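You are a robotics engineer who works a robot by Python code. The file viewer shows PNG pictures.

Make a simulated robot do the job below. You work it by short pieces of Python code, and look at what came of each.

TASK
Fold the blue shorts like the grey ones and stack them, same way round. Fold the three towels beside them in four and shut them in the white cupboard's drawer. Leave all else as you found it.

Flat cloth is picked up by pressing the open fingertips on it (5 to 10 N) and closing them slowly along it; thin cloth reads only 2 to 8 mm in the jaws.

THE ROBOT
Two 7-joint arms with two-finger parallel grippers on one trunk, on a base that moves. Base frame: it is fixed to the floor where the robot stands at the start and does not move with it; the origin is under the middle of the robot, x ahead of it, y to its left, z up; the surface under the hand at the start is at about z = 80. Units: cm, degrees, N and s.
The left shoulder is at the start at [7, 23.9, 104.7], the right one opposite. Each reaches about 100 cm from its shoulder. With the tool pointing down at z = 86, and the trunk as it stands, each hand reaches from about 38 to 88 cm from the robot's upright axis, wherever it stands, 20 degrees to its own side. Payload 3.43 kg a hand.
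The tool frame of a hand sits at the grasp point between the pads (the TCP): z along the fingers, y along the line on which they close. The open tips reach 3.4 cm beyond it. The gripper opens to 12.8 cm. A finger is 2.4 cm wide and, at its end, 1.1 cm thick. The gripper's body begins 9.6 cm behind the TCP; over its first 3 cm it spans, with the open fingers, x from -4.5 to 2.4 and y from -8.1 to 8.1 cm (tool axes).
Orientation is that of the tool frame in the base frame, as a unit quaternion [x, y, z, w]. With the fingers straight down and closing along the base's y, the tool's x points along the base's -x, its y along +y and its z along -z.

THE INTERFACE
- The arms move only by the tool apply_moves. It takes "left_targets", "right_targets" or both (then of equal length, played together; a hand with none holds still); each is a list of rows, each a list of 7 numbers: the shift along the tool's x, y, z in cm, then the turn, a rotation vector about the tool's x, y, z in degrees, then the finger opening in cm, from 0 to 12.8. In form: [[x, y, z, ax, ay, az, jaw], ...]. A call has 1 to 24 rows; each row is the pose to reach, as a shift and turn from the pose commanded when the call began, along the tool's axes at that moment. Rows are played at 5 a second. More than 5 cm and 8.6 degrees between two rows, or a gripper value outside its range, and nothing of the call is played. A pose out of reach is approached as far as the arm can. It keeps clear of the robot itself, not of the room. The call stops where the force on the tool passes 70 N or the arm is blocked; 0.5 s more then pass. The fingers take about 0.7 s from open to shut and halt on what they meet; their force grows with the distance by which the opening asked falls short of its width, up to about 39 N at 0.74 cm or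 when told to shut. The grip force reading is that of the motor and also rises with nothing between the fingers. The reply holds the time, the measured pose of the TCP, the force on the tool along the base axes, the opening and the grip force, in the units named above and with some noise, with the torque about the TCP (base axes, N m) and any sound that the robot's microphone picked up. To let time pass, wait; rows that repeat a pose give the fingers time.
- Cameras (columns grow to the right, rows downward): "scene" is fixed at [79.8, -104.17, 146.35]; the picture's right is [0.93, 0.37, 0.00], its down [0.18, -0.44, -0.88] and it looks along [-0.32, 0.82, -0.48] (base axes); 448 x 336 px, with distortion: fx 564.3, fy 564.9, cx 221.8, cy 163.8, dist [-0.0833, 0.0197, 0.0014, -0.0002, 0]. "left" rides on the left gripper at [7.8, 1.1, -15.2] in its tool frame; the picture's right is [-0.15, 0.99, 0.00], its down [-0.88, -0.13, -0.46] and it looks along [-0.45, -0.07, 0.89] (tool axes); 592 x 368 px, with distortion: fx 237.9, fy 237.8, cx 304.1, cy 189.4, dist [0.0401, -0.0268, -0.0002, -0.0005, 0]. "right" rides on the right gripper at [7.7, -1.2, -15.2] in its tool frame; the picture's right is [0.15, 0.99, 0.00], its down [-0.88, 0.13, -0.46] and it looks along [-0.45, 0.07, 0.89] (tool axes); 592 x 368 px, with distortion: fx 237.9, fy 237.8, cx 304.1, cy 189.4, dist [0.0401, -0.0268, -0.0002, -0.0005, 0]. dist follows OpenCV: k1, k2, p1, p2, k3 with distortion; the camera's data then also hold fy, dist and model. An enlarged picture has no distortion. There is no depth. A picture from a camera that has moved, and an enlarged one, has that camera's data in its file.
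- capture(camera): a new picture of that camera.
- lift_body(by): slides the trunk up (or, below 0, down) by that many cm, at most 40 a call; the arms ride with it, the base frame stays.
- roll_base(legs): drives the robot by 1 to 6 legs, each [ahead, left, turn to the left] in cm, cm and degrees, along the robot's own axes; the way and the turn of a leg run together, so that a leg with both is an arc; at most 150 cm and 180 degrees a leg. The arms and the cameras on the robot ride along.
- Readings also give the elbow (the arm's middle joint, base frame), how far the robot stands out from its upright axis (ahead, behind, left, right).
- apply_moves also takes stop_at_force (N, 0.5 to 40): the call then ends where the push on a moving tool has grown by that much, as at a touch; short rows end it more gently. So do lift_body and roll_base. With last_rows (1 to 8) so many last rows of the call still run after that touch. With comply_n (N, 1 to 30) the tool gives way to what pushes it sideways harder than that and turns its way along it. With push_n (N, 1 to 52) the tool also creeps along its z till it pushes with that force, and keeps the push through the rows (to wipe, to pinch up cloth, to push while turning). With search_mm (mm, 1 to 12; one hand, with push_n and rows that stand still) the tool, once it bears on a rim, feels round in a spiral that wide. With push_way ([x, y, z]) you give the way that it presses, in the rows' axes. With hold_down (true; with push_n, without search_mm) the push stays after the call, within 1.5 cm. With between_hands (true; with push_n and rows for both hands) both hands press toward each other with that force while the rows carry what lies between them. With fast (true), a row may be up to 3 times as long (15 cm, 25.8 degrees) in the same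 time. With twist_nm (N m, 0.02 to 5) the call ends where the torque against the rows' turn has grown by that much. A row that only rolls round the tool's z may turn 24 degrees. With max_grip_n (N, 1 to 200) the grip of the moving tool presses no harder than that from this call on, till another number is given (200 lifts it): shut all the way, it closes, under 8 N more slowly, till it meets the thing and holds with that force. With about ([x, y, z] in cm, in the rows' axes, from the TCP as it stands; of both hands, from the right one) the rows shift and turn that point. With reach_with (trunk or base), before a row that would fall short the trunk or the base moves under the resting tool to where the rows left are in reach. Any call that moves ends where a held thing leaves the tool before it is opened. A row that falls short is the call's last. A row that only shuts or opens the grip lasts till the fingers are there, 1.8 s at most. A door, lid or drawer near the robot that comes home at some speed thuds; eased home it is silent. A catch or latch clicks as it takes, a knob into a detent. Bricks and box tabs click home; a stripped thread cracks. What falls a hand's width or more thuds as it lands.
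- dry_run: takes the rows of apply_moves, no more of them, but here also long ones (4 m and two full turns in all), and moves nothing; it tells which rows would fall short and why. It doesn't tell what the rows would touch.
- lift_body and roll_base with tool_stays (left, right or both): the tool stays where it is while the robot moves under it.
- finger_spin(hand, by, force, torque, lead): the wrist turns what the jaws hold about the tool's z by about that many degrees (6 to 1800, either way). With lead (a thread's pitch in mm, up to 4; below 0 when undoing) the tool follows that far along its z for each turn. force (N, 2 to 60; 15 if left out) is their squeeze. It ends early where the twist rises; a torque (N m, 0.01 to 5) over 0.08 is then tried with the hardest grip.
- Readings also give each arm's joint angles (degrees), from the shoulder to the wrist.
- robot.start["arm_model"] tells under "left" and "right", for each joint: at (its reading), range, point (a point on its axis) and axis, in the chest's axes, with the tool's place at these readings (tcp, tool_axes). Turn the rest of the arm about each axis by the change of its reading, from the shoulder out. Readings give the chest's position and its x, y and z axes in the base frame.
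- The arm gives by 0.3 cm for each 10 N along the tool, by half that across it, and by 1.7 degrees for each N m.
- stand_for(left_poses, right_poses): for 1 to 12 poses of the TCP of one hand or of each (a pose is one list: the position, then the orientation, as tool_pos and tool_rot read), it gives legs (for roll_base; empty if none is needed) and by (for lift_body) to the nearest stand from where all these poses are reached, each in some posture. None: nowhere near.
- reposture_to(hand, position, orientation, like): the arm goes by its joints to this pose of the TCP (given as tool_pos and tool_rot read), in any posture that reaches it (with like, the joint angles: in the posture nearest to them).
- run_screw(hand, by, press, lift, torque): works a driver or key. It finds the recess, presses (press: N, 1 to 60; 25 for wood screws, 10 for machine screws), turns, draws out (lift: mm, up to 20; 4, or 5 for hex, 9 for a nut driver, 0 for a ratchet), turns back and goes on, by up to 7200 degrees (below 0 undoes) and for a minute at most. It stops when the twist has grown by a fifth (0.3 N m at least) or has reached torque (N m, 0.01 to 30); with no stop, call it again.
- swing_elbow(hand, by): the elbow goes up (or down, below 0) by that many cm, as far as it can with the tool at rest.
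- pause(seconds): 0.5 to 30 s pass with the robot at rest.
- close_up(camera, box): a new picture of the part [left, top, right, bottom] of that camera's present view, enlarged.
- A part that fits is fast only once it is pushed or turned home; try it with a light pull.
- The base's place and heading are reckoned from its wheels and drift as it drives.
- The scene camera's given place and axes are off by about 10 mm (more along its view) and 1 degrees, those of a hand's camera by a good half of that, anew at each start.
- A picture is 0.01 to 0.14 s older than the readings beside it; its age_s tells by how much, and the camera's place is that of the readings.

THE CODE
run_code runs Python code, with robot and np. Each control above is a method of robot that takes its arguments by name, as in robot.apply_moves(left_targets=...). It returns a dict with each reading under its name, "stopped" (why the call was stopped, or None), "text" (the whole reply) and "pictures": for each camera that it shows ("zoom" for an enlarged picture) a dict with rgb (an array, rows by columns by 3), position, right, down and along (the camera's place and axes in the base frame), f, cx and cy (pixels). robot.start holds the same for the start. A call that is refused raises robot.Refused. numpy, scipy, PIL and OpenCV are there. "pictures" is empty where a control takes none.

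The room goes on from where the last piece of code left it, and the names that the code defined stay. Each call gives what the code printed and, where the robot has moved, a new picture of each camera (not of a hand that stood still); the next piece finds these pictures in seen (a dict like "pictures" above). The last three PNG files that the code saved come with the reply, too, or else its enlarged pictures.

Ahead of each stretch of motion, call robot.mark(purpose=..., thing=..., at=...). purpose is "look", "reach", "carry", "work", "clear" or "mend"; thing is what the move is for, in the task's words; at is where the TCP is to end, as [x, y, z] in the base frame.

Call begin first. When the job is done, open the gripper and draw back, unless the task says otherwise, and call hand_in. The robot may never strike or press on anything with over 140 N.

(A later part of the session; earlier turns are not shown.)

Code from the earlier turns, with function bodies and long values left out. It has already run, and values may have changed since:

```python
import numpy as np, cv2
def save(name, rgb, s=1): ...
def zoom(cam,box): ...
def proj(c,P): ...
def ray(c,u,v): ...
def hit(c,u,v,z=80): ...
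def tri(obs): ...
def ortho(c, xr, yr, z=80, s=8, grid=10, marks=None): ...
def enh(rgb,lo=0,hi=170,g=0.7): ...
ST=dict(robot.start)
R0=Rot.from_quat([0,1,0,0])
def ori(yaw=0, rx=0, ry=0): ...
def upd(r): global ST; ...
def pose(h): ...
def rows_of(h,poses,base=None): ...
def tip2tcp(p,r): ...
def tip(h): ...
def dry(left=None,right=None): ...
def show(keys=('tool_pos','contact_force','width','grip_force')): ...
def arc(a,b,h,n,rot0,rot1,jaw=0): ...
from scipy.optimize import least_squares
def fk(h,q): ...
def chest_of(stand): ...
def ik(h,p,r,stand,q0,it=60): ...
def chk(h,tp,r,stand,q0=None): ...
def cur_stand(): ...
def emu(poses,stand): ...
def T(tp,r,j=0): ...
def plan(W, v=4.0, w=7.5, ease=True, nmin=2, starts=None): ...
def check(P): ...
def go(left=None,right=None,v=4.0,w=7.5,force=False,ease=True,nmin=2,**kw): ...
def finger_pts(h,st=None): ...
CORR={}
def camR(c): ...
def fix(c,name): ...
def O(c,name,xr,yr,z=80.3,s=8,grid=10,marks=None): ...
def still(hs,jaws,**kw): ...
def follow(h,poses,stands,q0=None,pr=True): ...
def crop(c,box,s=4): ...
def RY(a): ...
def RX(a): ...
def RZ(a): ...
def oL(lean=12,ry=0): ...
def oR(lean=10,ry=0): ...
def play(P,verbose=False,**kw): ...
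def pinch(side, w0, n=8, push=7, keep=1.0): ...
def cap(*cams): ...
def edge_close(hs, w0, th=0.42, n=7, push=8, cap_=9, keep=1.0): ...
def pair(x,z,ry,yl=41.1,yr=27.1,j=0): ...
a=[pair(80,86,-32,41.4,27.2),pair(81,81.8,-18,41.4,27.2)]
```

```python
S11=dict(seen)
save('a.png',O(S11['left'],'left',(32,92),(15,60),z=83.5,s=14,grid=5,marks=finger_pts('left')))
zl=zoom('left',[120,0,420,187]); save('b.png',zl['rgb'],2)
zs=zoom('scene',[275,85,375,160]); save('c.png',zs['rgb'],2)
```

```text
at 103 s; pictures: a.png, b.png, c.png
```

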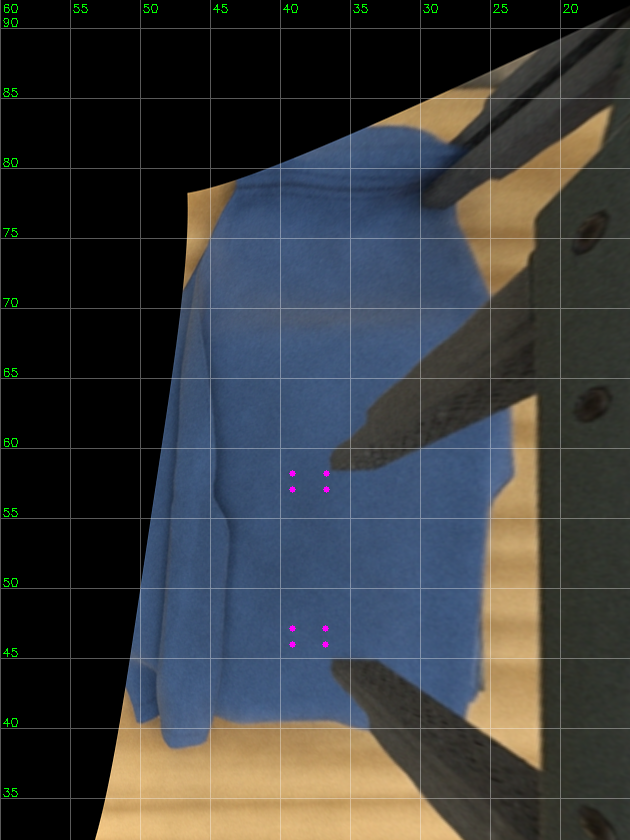

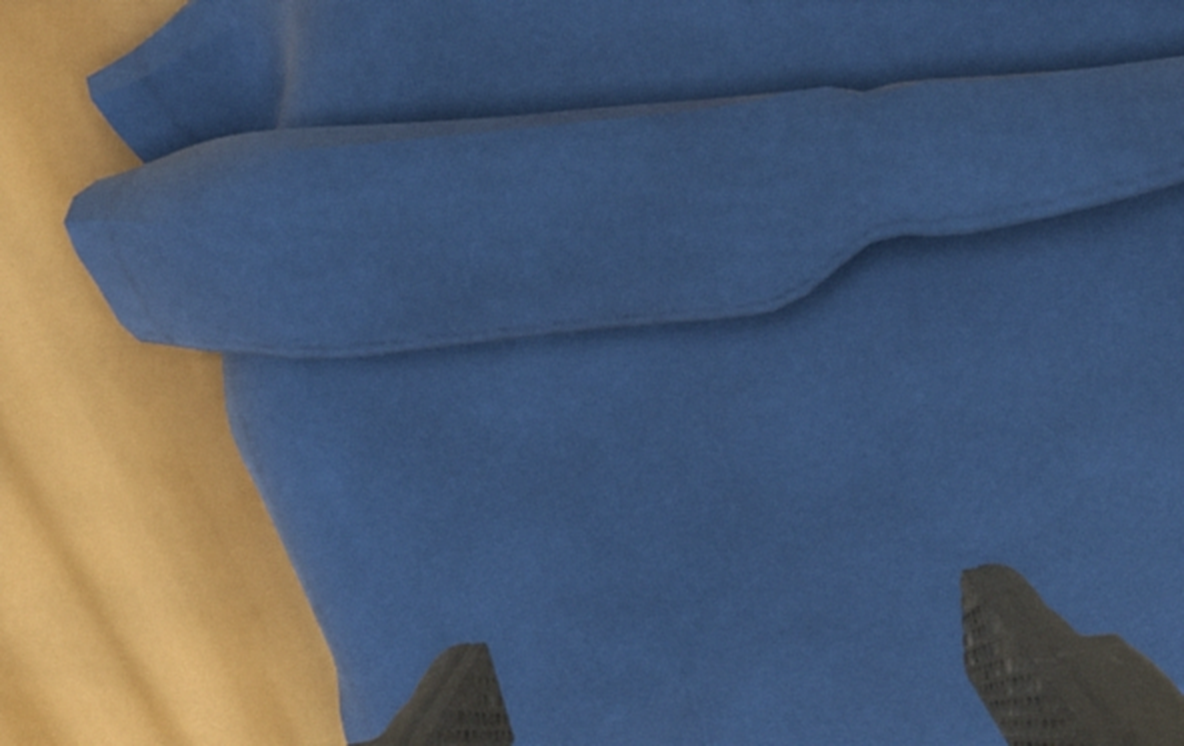

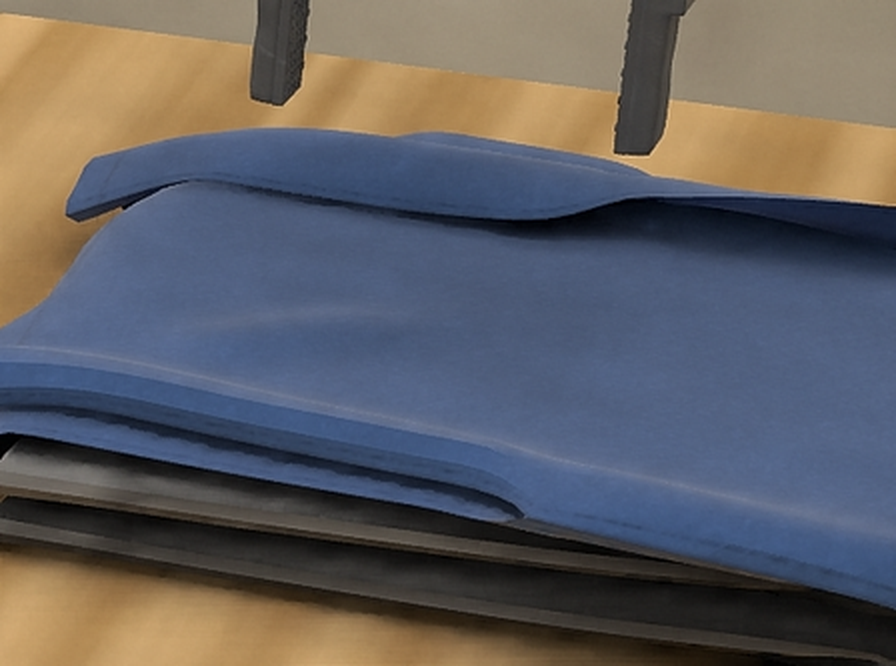

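```python
zlf=fix(zl,'left')
print(tri([(zlf,775/2,312/2),(zs,538/2,220/2)]), tri([(zlf,142/2,341/2),(zs,68/2,214/2)]))
# scene camera check on the left fingertips
fp=finger_pts('left'); print((proj(zs,fp)*2).round(0))
```

```text
(array([54.97489108, 43.78129031, 83.99080407]), [0.8, 0.8]) (array([39.20356859, 45.15694581, 81.71253515]), [0.91, 0.91])
[[230.  78.]
 [196.  73.]
 [250.  58.]
 [215.  53.]
 [554. 123.]
 [590. 128.]
 [569. 102.]
 [605. 107.]]
at 103 s; pictures: none, as the robot has not moved
```

```python
def calib_scene(z,P,uv):
    def f(x):
        CORR['scene']=(np.radians(x[:3]),x[3:]); return np.r_[((proj(fix(z,'scene'),P)-np.array(uv))/1.5).ravel(),x[:3]/0.7,x[3:]/0.8]
    s=least_squares(f,np.zeros(6)); f(s.x); print(s.x.round(2),s.fun[:2*len(P)].round(1))
calib_scene(zs,fp[[0,4]],np.array([[284,106],[614,153]])/2)
zsf=fix(zs,'scene')
print(tri([(zlf,775/2,312/2),(zsf,538/2,220/2)]), tri([(zlf,142/2,341/2),(zsf,68/2,214/2)]))
print('shadow line',hit(zsf,530/2,236/2,82.8))
```

```text
[ 0.25 -0.5  -0.16 -0.25 -0.2   0.42] [ 0.8  0.2 -0.8 -0.2]
(array([54.03211316, 43.74024947, 84.78597806]), [0.13, 0.13]) (array([38.17636622, 45.12155573, 81.93618362]), [0.09, 0.09])
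shadow line [53.12383378 47.04787452 82.8       ]
at 103 s; pictures: none, as the robot has not moved
```

```python
go(left=[([51,39.5,85.2],oL(2),7),([51,41.5,83.9],oL(0),7),([51,49,84.0],oL(0),7),([51,55,83.8],oL(0),7),([51.5,58.5,85],oL(0),7),([54,56,92],oL(0),7)],v=2); show()
save('a.png',zoom('scene',[250,60,448,190])['rgb'],2)
```

```text
left tool_pos=[54.04, 56.06, 95.36] contact_force=[0.4, 0.3, 0.5] width=6.97 grip_force=0.1 tip [54.  56.1 92. ]
right tool_pos=[80.08, 26.65, 84.94] contact_force=[-1.2, 0.5, -0.5] width=0.65 grip_force=24.0 tip [81.1 27.1 81.7]
t 107.5 stopped None base [-1.14, 24.92, 0.5] chest [-0.52, 24.65, 121.1]
at 108 s; pictures: scene, left, a.png
```

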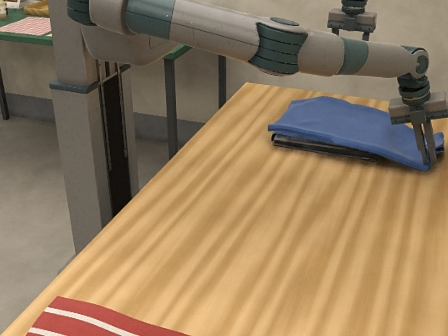

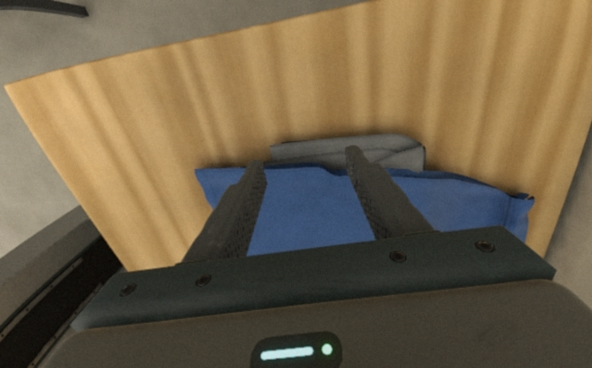

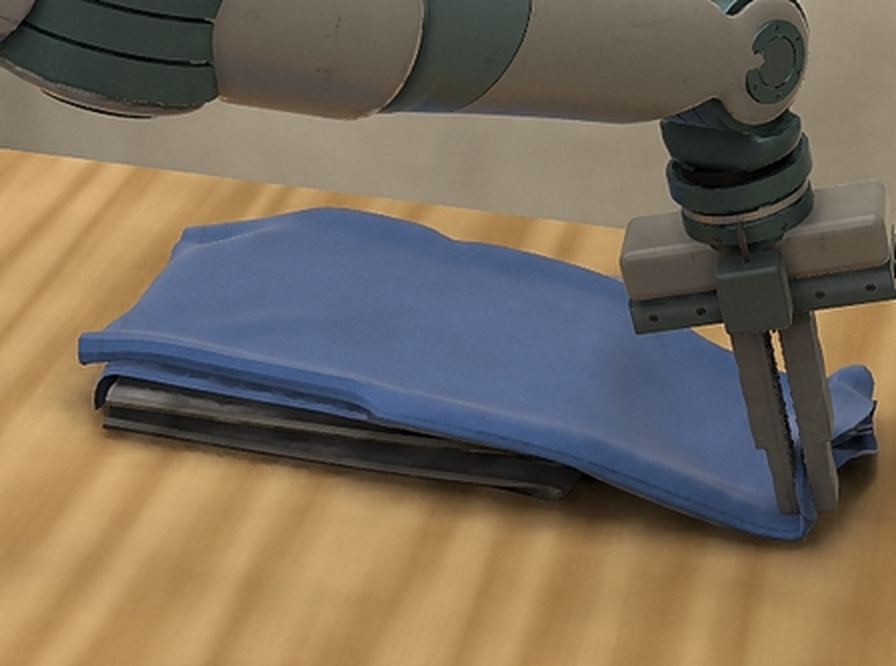

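```python
S12=cap()
zl=zoom('left',[440,150,592,260]); save('b.png',zl['rgb'],1.7)
zs=zoom('scene',[388,110,448,180]); save('c.png',zs['rgb'],2)
save('a.png',np.hstack([O(S12['left'],'left',(60,100),(20,60),z=80.8,s=14,grid=5),O(S12['right'],'right',(60,100),(20,60),z=80.8,s=14,grid=5)]))
```

```text
at 108 s; pictures: b.png, c.png, a.png
```

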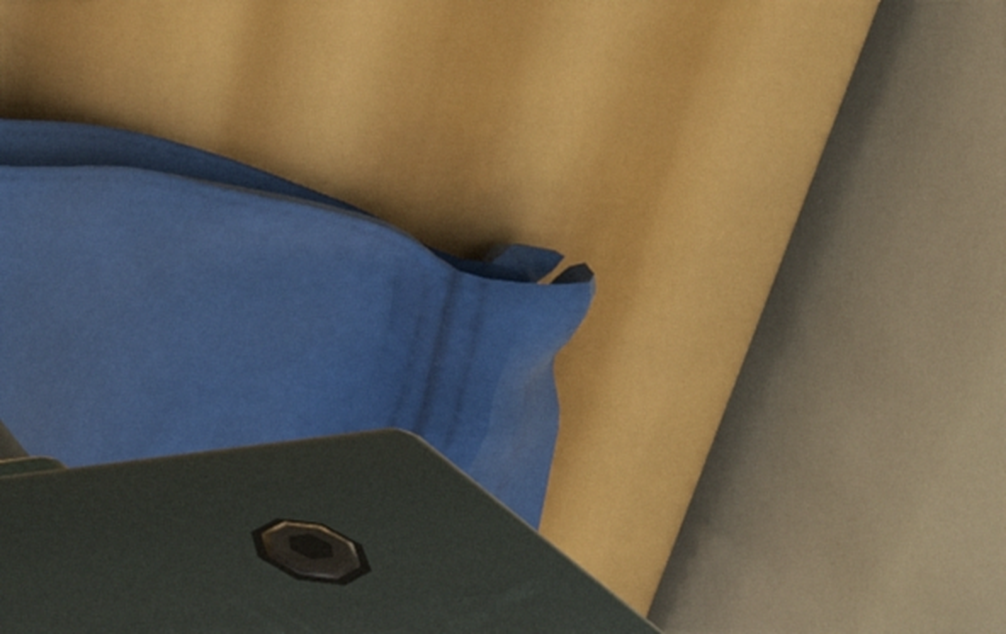

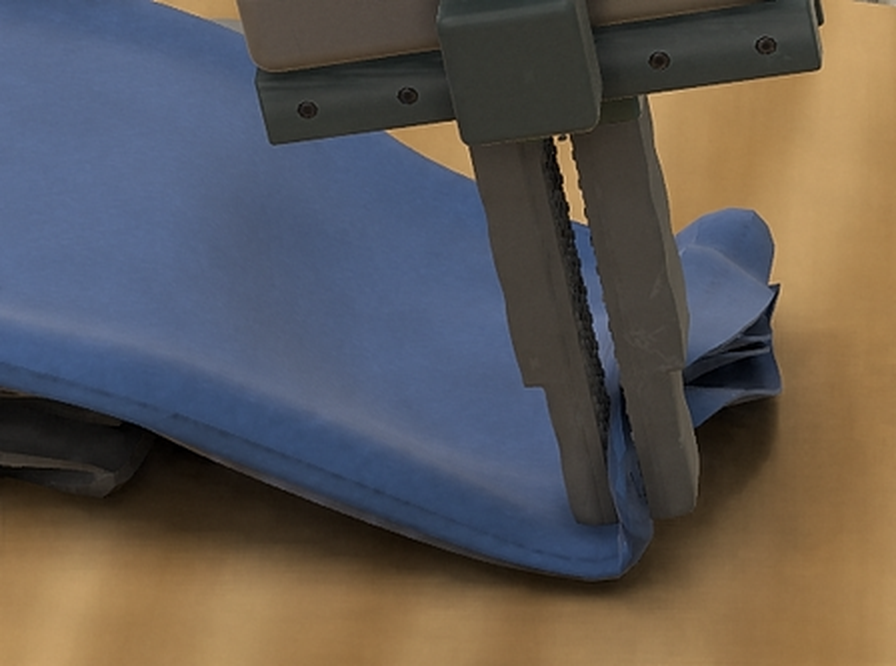

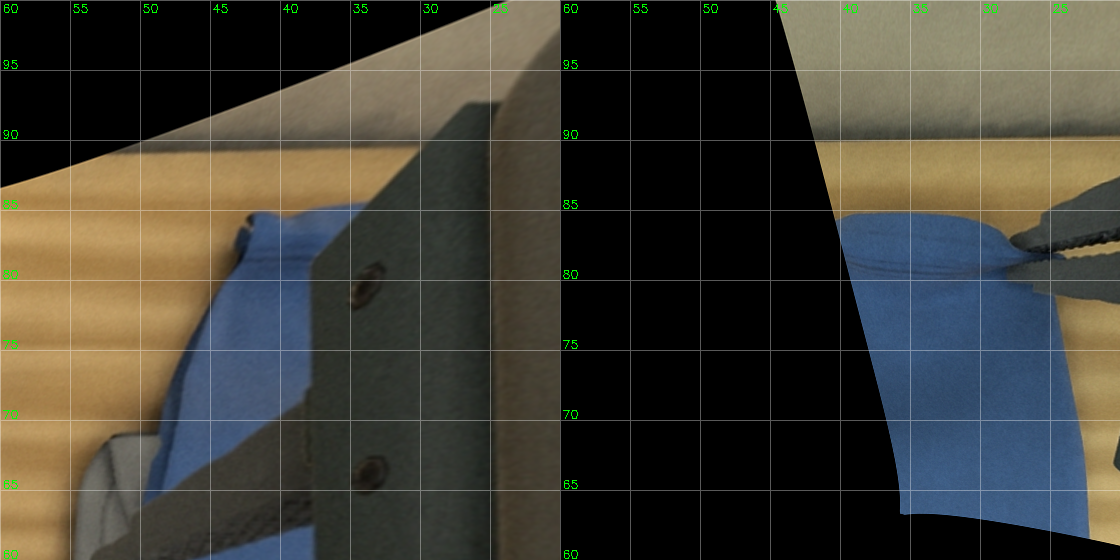

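```python
robot.mark(purpose='reach',thing='blue shorts',at=[80.3,41.6,83.9])
oLy=lambda lean,ry: RY(ry)*RX(-lean)*R0
tr=tip('right')
go(left=[([68,50,92],RY(-6)*ori(yaw=-45,rx=-3),6),([80.8,41.8,86],oLy(4,-10),6)],right=[(tr,oR(13,-18),0),(tr,oR(16,-18),0)],v=4); show()
S13=cap('left'); save('a.png',O(S13['left'],'left',(70,92),(28,54),z=81,s=24,grid=2,marks=finger_pts('left')))
```

```text
left tool_pos=[80.24, 41.96, 89.36] contact_force=[-0.2, -0.6, 1.5] width=6.14 grip_force=0.0 tip [80.8 41.7 86. ]
right tool_pos=[80.08, 26.13, 84.86] contact_force=[-1.5, 1.0, 0.0] width=0.65 grip_force=24.8 tip [81.1 27.1 81.7]
t 110.9 stopped None base [-1.14, 24.92, 0.5] chest [-0.44, 24.55, 121.07]
at 111 s; pictures: scene, right, left, a.png
```

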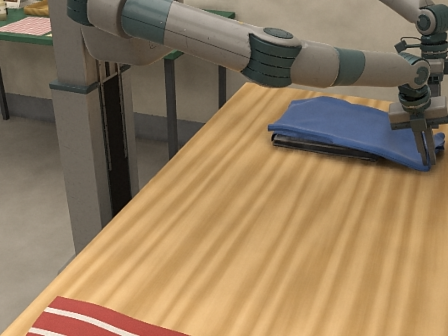

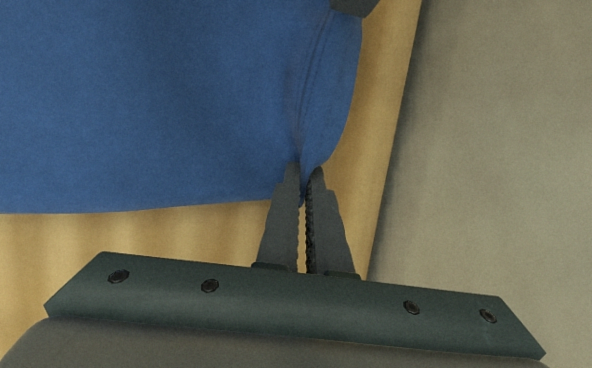

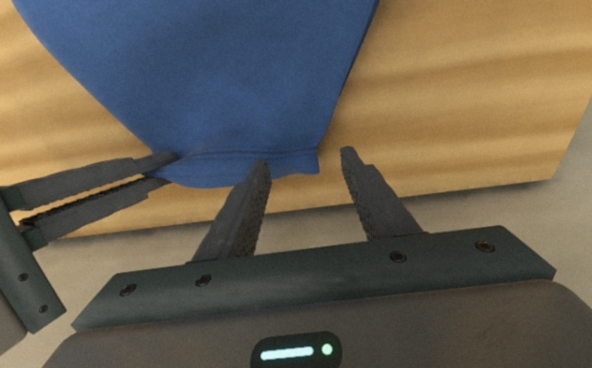

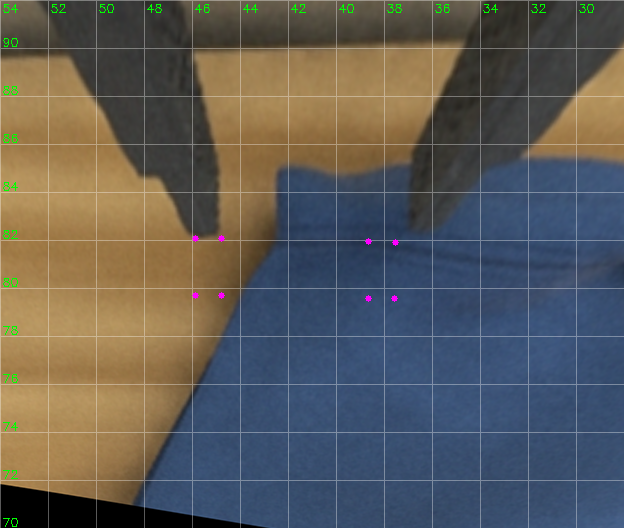

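```python
go(left=[([81.2,41.6,82],oLy(3.8,-9),5.6),([81.2,41.6,80.6],oLy(3.8,-9),5.6)],v=1.5,w=4)
print(ST['left_contact_force'],ST['left_torque'])
r=still(['left'],[5.6]*6,push_n=8); print(r['left_contact_force'],r['left_torque'],tip('left'))
save('b.png',zoom('left',[204,80,404,205])['rgb'],1.5)
if r['left_contact_force'][2]>4.5: edge_close({'left':-1},5.6)
show()
save('a.png',zoom('left',[204,80,404,205])['rgb'],1.5)
```

```text
[-0.6, -0.8, 3.1] [-0.01, -0.15, 0.02]
['left_mean force: [-0.47, -0.01, 5.99]', 'right_mean force: [-1.32, 1.87, -0.75]']
[0.0, 0.4, 7.4] [-0.25, -0.06, -0.01] [81.29173468 41.51556505 80.50234782]
left tool_pos=[80.81, 39.82, 83.89] contact_force=[-1.7, 1.8, 7.9] width=0.83 grip_force=10.0 tip [81.3 39.3 80.6]
right tool_pos=[80.1, 26.12, 84.93] contact_force=[-1.1, 0.3, -0.3] width=0.65 grip_force=24.2 tip [81.1 27.1 81.8]
t 120.5 stopped None base [-1.14, 24.92, 0.5] chest [-0.55, 24.55, 120.84]
at 121 s; pictures: scene, left, b.png, a.png
```

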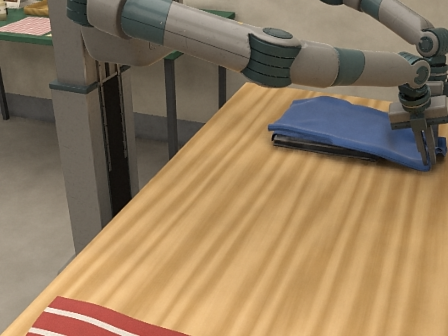

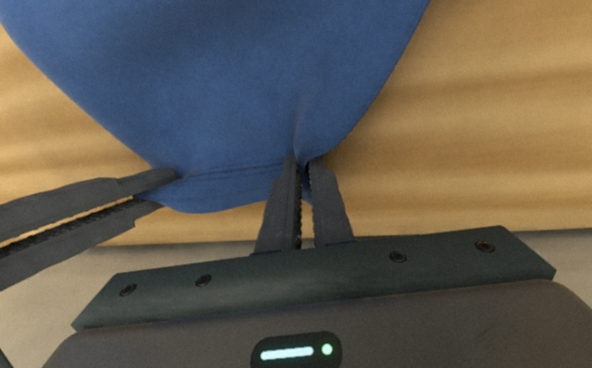

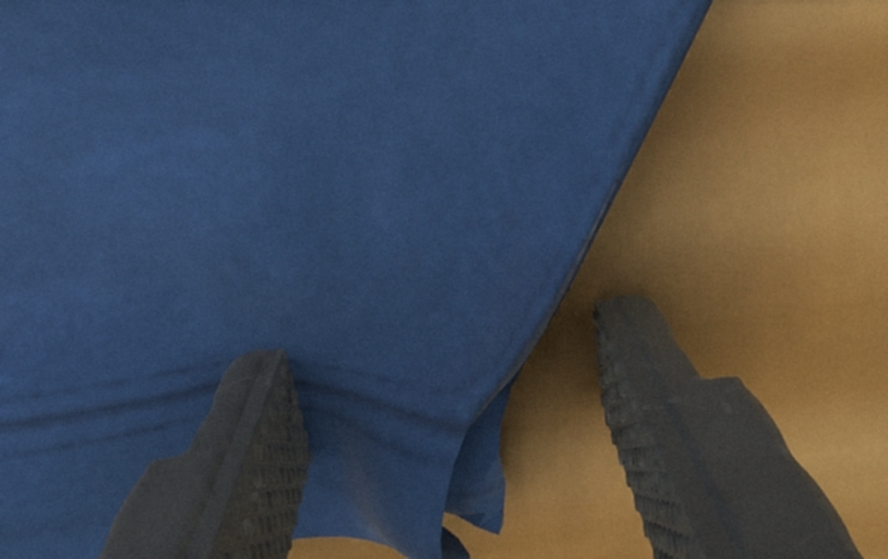

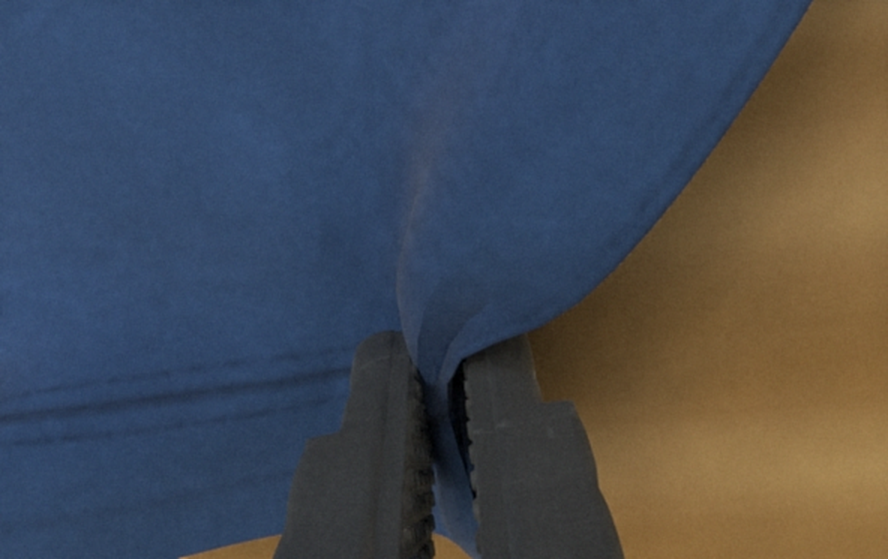

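```python
robot.mark(purpose='work',thing='blue shorts',at=[46,40,89])
def pair2(x,z,ry,yl=39.5,yr=27.2,j=0): return ([x,yl,z],oLy(10,ry+9),j),([x,yr,z],oR(15,ry),j)
a=[pair2(81,88,-20),pair2(80.5,102,-28)]
go(left=[p[0] for p in a],right=[p[1] for p in a],v=2); show()
zs=zoom('scene',[250,20,448,190]); save('a.png',zs['rgb'],2)
```

```text
left tool_pos=[79.22, 39.95, 104.95] contact_force=[-0.5, -1.1, -0.1] width=0.73 grip_force=7.2 tip [ 80.3  39.4 101.8]
right tool_pos=[79.01, 26.28, 104.83] contact_force=[-0.6, 0.5, -1.3] width=0.65 grip_force=24.4 tip [ 80.5  27.2 101.9]
t 124.4 stopped None base [-1.14, 24.92, 0.5] chest [-0.43, 24.55, 121.12]
at 124 s; pictures: scene, right, left, a.png
```

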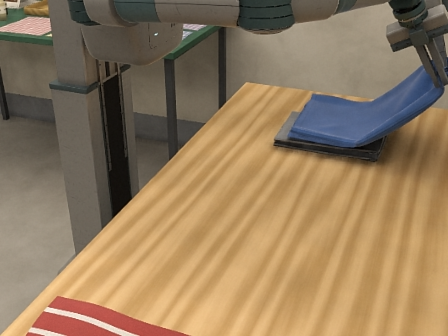

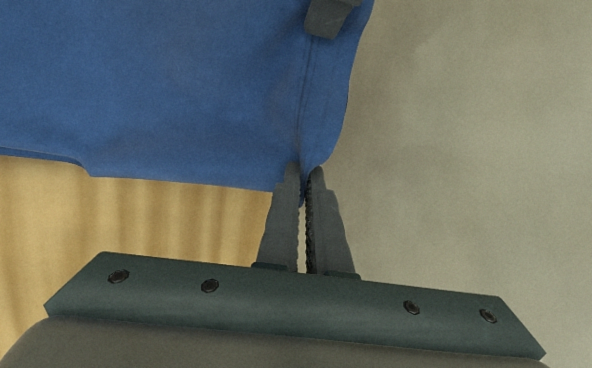

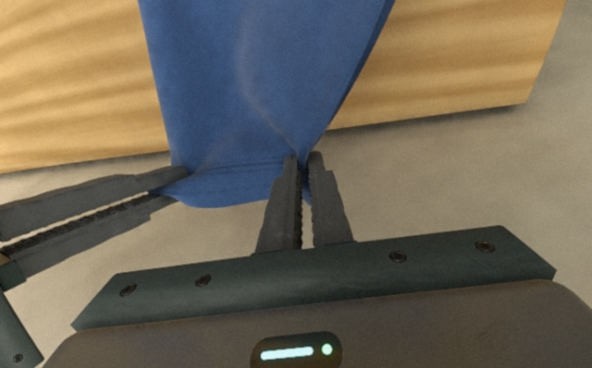

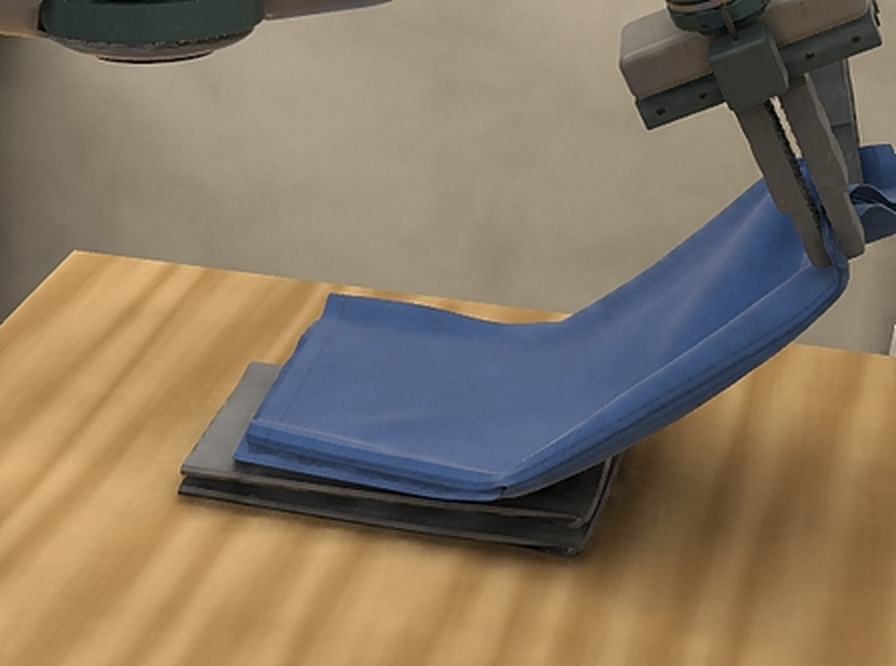

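```python
zsf=fix(zs,'scene')
for n,(u,v,z) in dict(grey_w=(182,470,82.3),grey_f=(583,517,82.3),grey_w2=(250,363,82.3),hem_low=(234,457,82.6),hem_up=(249,425,83.8),crotch=(502,492,82.9),hem_out=(330,295,83.2)).items(): print(n,hit(zsf,u/2,v/2,z).round(1))
save('a.png',O(seen['right'],'right',(45,90),(12,50),z=82.8,s=16,grid=2))
```

```text
grey_w [42.3 23.8 82.3]
grey_f [68.4 26.8 82.3]
grey_w2 [41.5 43.4 82.3]
hem_low [45.1 26.5 82.6]
hem_up [45.3 29.4 83.8]
crotch [63.1 27.3 82.9]
hem_out [44.1 57.  83.2]
at 124 s; pictures: a.png
```

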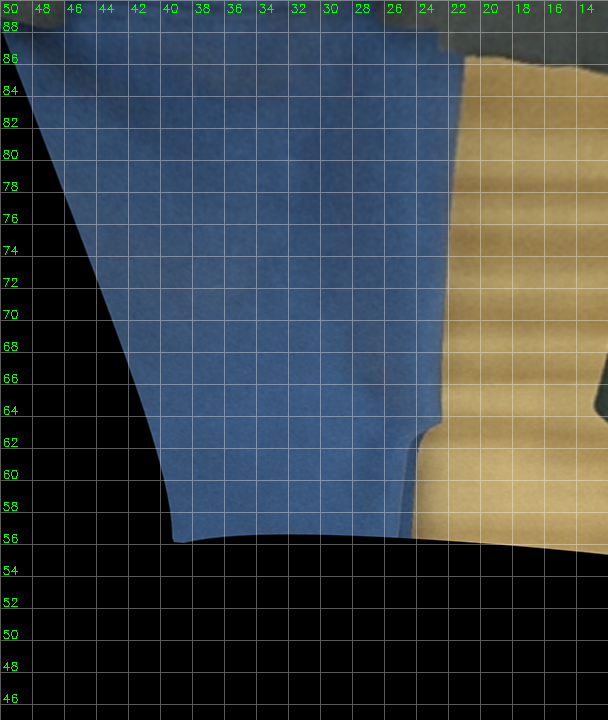

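```python
a=[pair2(81,106.2,-30,40.7,28.4)]
go(left=[p[0] for p in a],right=[p[1] for p in a],v=1.5)
zs=zoom('scene',[250,20,448,190]); save('a.png',zs['rgb'],2)
st=(-17,25,0.5,121)
path=[pair2(59,104.3,-40,40.5,28.2),pair2(51,97,-52,40.3,28),pair2(46.5,87.5,-58,40,27.7),pair2(39,89,-55,40,27.7)]
dry(emu([T(*p[0]) for p in path],st),emu([T(*p[1]) for p in path],st))
```

```text
right hand would fall short: row 3 (row 3: joint 3, 5 at its end (1 is at the shoulder); short by 2.5 cm and 2.0 degrees; another posture of the arm reaches the last pose; with reach_with the robot looks for a place from which the rows are in reach)
at 126 s; pictures: scene, right, left, a.png
```

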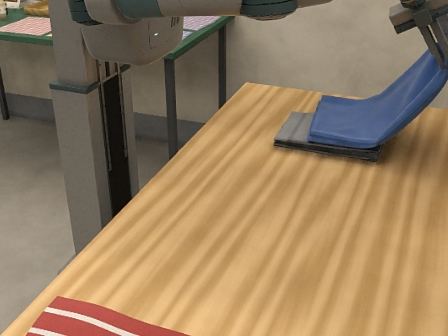

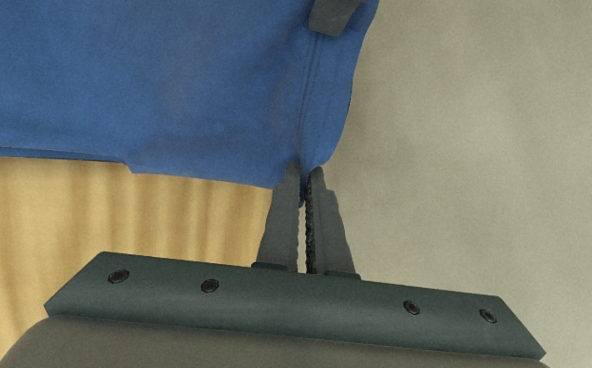

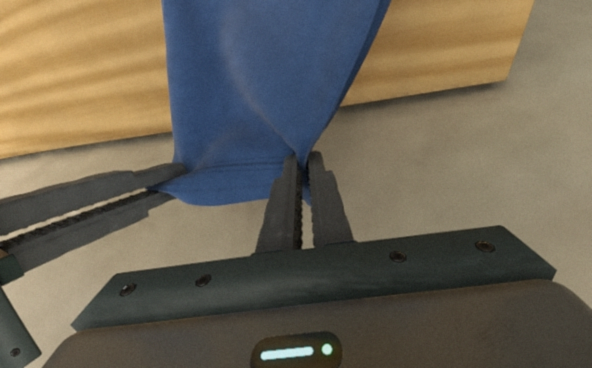

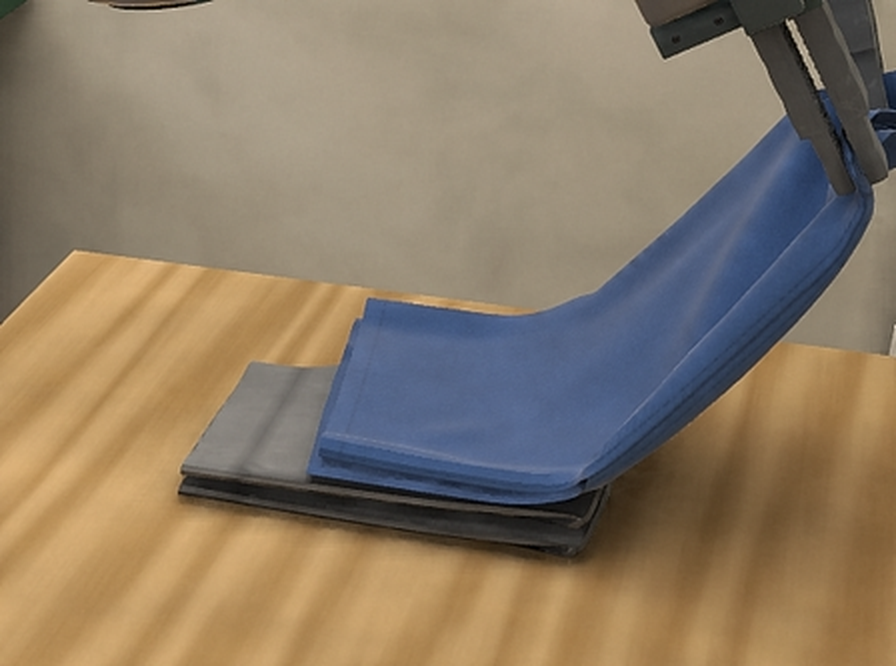

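```python
a=[pair2(76,105.3,-36,40.6,28.3)]
go(left=[p[0] for p in a],right=[p[1] for p in a],v=2)
r=upd(robot.roll_base(legs=[[-16,0,0]])); show()
zs=zoom('scene',[250,20,448,190]); save('a.png',zs['rgb'],2)
for ry,lean in((-58,15),(-52,15),(-55,10)):
    path=[pair2(51,97,ry+6,40.3,28),pair2(46.5,87.5,ry,40,27.7),pair2(39,89,ry,40,27.7)]
    dry([T(*p[0]) for p in path],[T(p[1][0],oR(lean,ry)) for p in path])
```

```text
left tool_pos=[58.66, 41.17, 108.16] contact_force=[-0.3, 0.0, -0.7] width=0.73 grip_force=6.8 tip [ 60.2  40.6 105.2]
right tool_pos=[58.22, 27.42, 107.93] contact_force=[-0.8, 0.1, -0.6] width=0.65 grip_force=24.4 tip [ 60.1  28.3 105.3]
t 129.7 stopped None base [-16.89, 24.35, 0.4] chest [-16.28, 24.4, 121.15]
right hand would fall short: row 2, 3 (row 2: joint 5 at its end (1 is at the shoulder); short by 5.1 cm and 0.0 degrees; another posture of the arm reaches the last pose; with reach_with the robot looks for a place from which the rows are in reach)
every row is in reach
every row is in reach
at 131 s; pictures: scene, right, left, a.png
```

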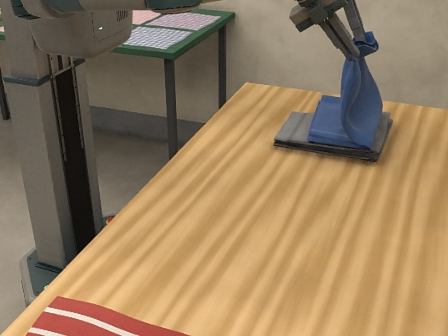

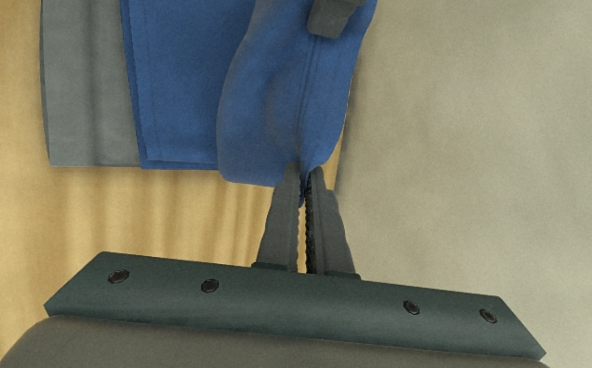

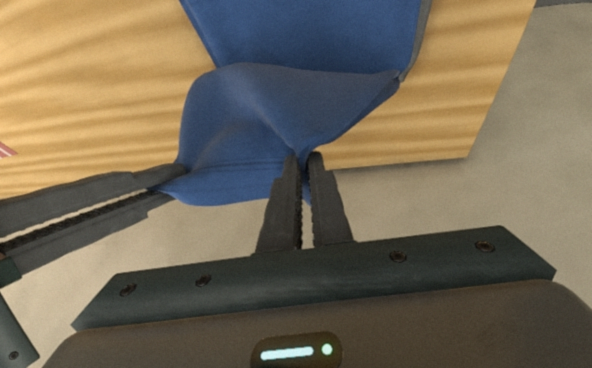

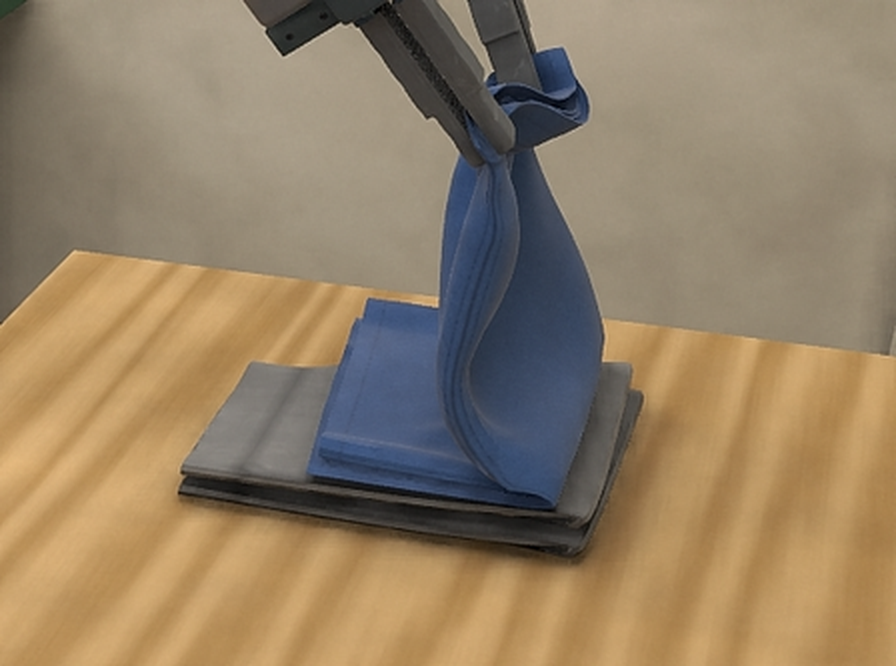

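```python
S14=cap()
save('a.png',np.hstack([O(S14['right'],'right',(36,80),(16,58),z=82.5,s=14,grid=2),O(S14['left'],'left',(36,80),(16,58),z=82.5,s=14,grid=2)]))
zsf=fix(zs,'scene')
for n,(u,v,z) in dict(grey_w=(182,470,82.3),grey_f=(583,517,82.3),grey_f2=(630,364,82.3),hem_low=(308,473,82.6),fold=(555,505,82.6),fold_o=(604,340,84),hem_out=(368,298,83.2)).items(): print(n,hit(zsf,u/2,v/2,z).round(1))
```

```text
grey_w [42.3 23.8 82.3]
grey_f [68.4 26.8 82.3]
grey_f2 [67.9 53.8 82.3]
hem_low [50.4 25.9 82.6]
fold [66.5 27.3 82.6]
fold_o [65.8 53.6 84. ]
hem_out [47.1 57.5 83.2]
at 131 s; pictures: a.png
```

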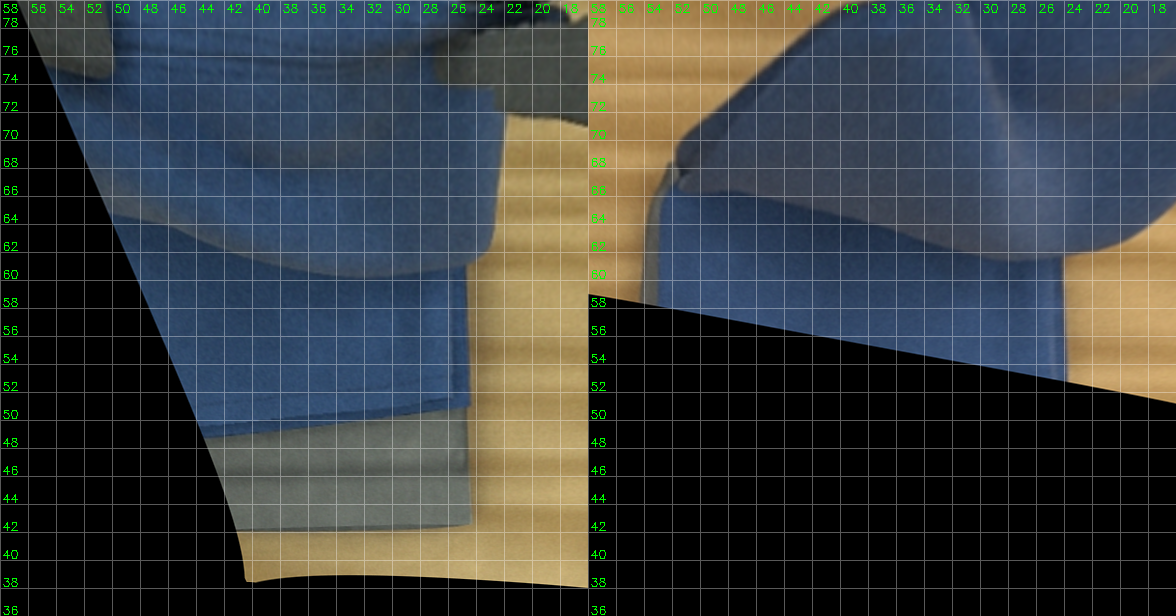

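```python
a=[pair2(69,105.5,-40,40.6,28.3),pair2(76,102.5,-42,40.6,28.3)]
go(left=[p[0] for p in a],right=[p[1] for p in a],v=2.5)
zs=zoom('scene',[250,20,448,190]); save('a.png',zs['rgb'],2)
```

```text
at 133 s; pictures: scene, right, left, a.png
```

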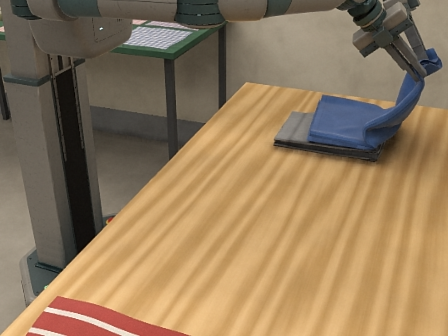

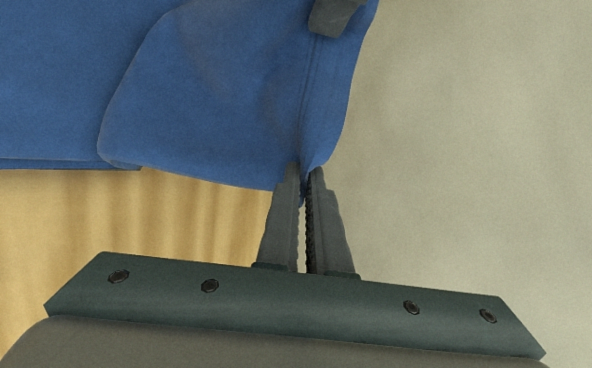

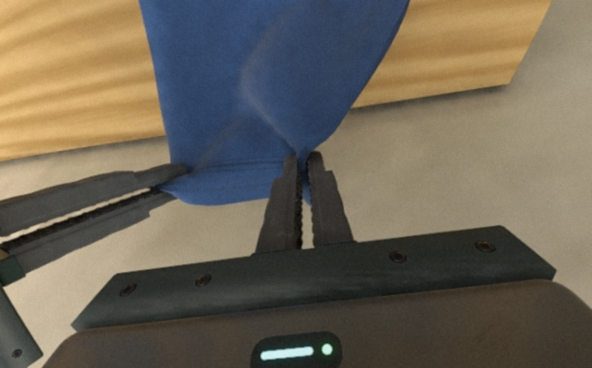

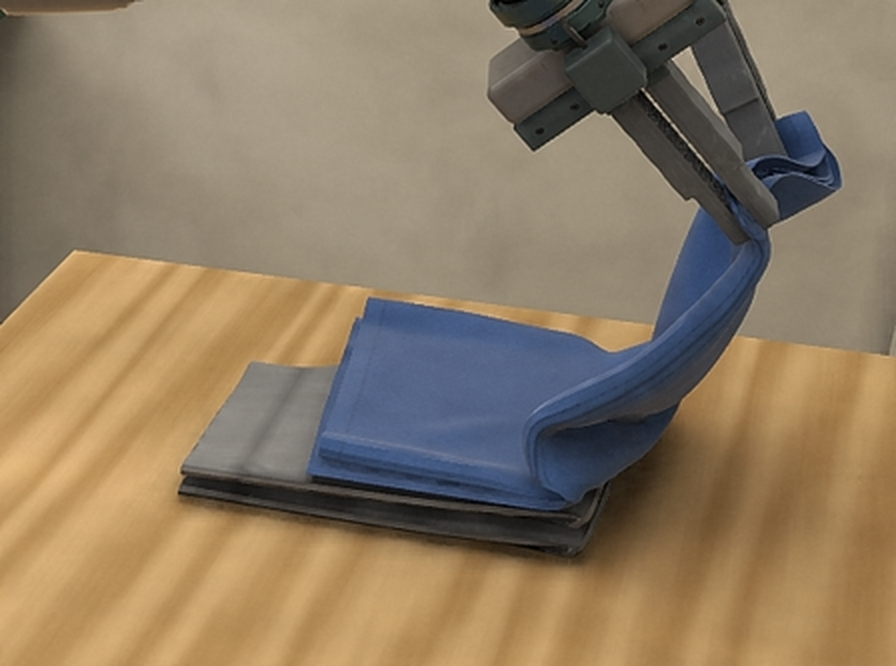

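```python
def pair3(x,z,ry,yl,yr,lr=12,j=0): return ([x,yl,z],oLy(10,ry+6),j),([x,yr,z],oR(lr,ry),j)
a=[pair3(68,104.5,-44,40.6,28.3),pair3(57,102,-48,40.4,28.1),pair3(48.5,95,-52,40.2,27.9,10),pair3(45.5,89.5,-55,40,27.7,10)]
go(left=[p[0] for p in a],right=[p[1] for p in a],v=2.5); show()
zs=zoom('scene',[240,50,420,185]); save('a.png',zs['rgb'],2)
```

```text
left tool_pos=[42.96, 40.6, 91.58] contact_force=[-0.8, 0.7, 0.5] width=0.73 grip_force=6.6 tip [45.5 40.  89.4]
right tool_pos=[42.68, 27.12, 91.45] contact_force=[-0.6, 0.2, 0.0] width=0.65 grip_force=24.3 tip [45.4 27.7 89.5]
t 137.2 stopped None base [-16.89, 24.35, 0.4] chest [-16.48, 24.43, 121.1]
at 138 s; pictures: scene, right, left, a.png
```

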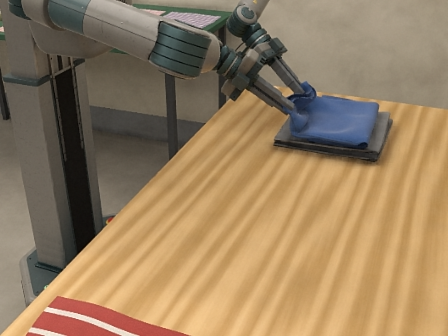

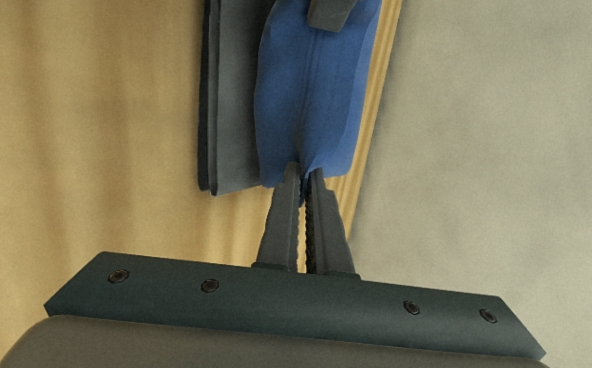

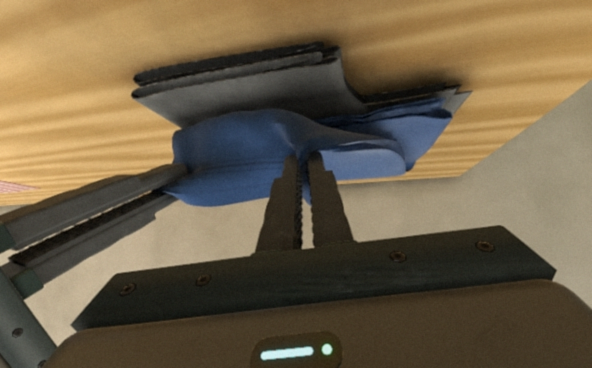

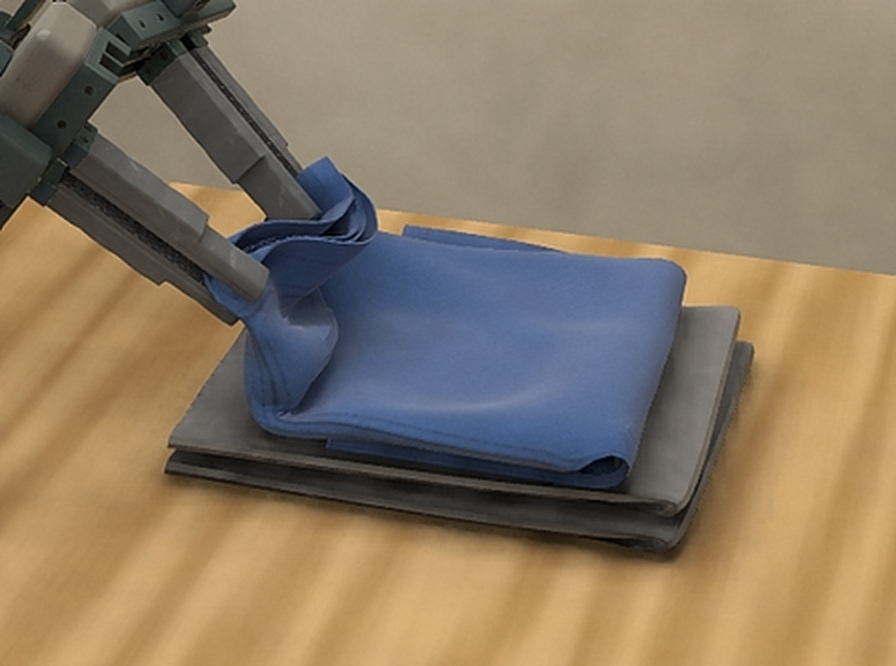

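```python
robot.mark(purpose='mend',thing='blue shorts',at=[79,41,100])
a=[pair3(49,98,-52,40.2,27.9,10),pair3(59,106,-46,40.4,28.1),pair3(72,107.5,-44,40.6,28.3),pair3(82.5,103.5,-50,40.6,28.3,8),pair3(82,97,-54,40.6,28.3,8)]
go(left=[p[0] for p in a],right=[p[1] for p in a],v=3); show()
zs=zoom('scene',[250,20,448,190]); save('a.png',zs['rgb'],2)
```

```text
left tool_pos=[79.64, 41.11, 99.1] contact_force=[-0.6, 0.9, 0.0] width=0.73 grip_force=5.7 tip [82.1 40.5 96.8]
right tool_pos=[79.34, 27.75, 98.97] contact_force=[-0.2, 0.2, -0.6] width=0.65 grip_force=24.3 tip [82.1 28.2 97. ]
t 143.6 stopped None base [-16.89, 24.35, 0.4] chest [-16.25, 24.41, 121.29]
at 144 s; pictures: scene, right, left, a.png
```

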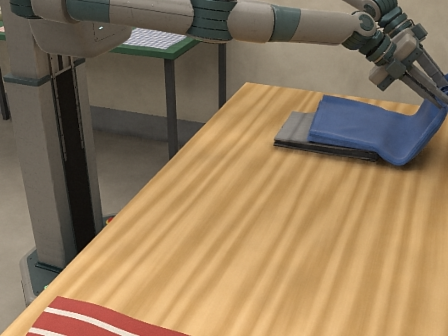

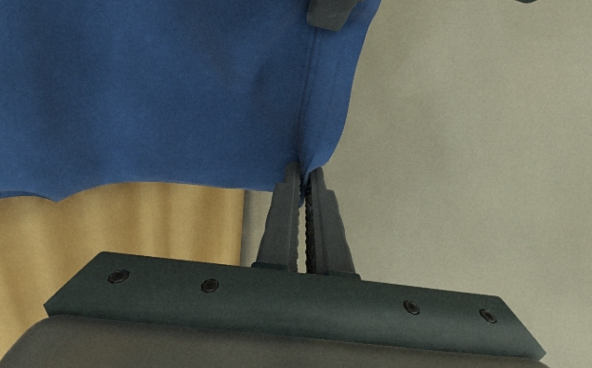

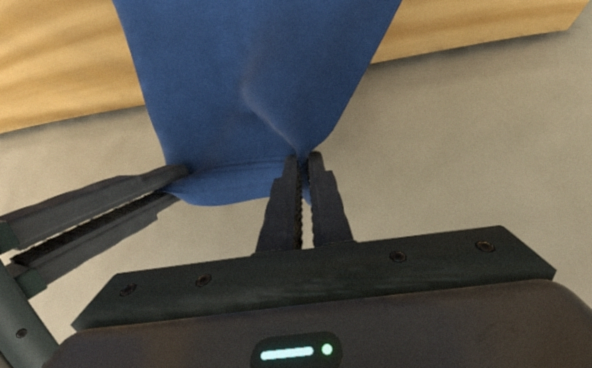

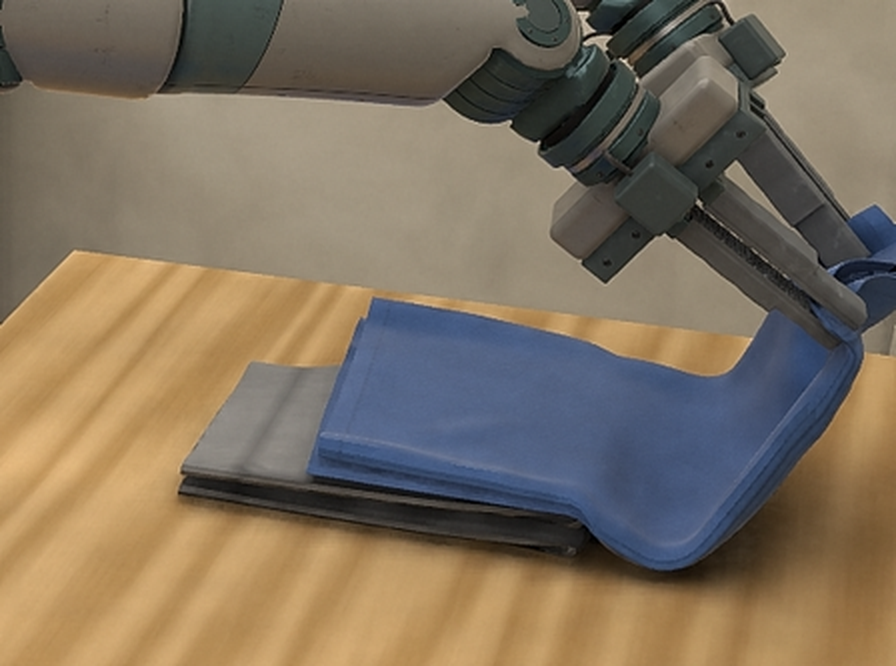

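```python
robot.mark(purpose='work',thing='blue shorts',at=[45,40,89])
a=[pair3(73,98.5,-52,40.6,28.3,10),pair3(63,96,-52,40.4,28.1,10),pair3(55,91,-54,40.2,27.9,10)]
go(left=[p[0] for p in a],right=[p[1] for p in a],v=2.2)
zs=zoom('scene',[250,50,430,185]); save('a.png',zs['rgb'],2)
```

```text
at 148 s; pictures: scene, right, left, a.png
```

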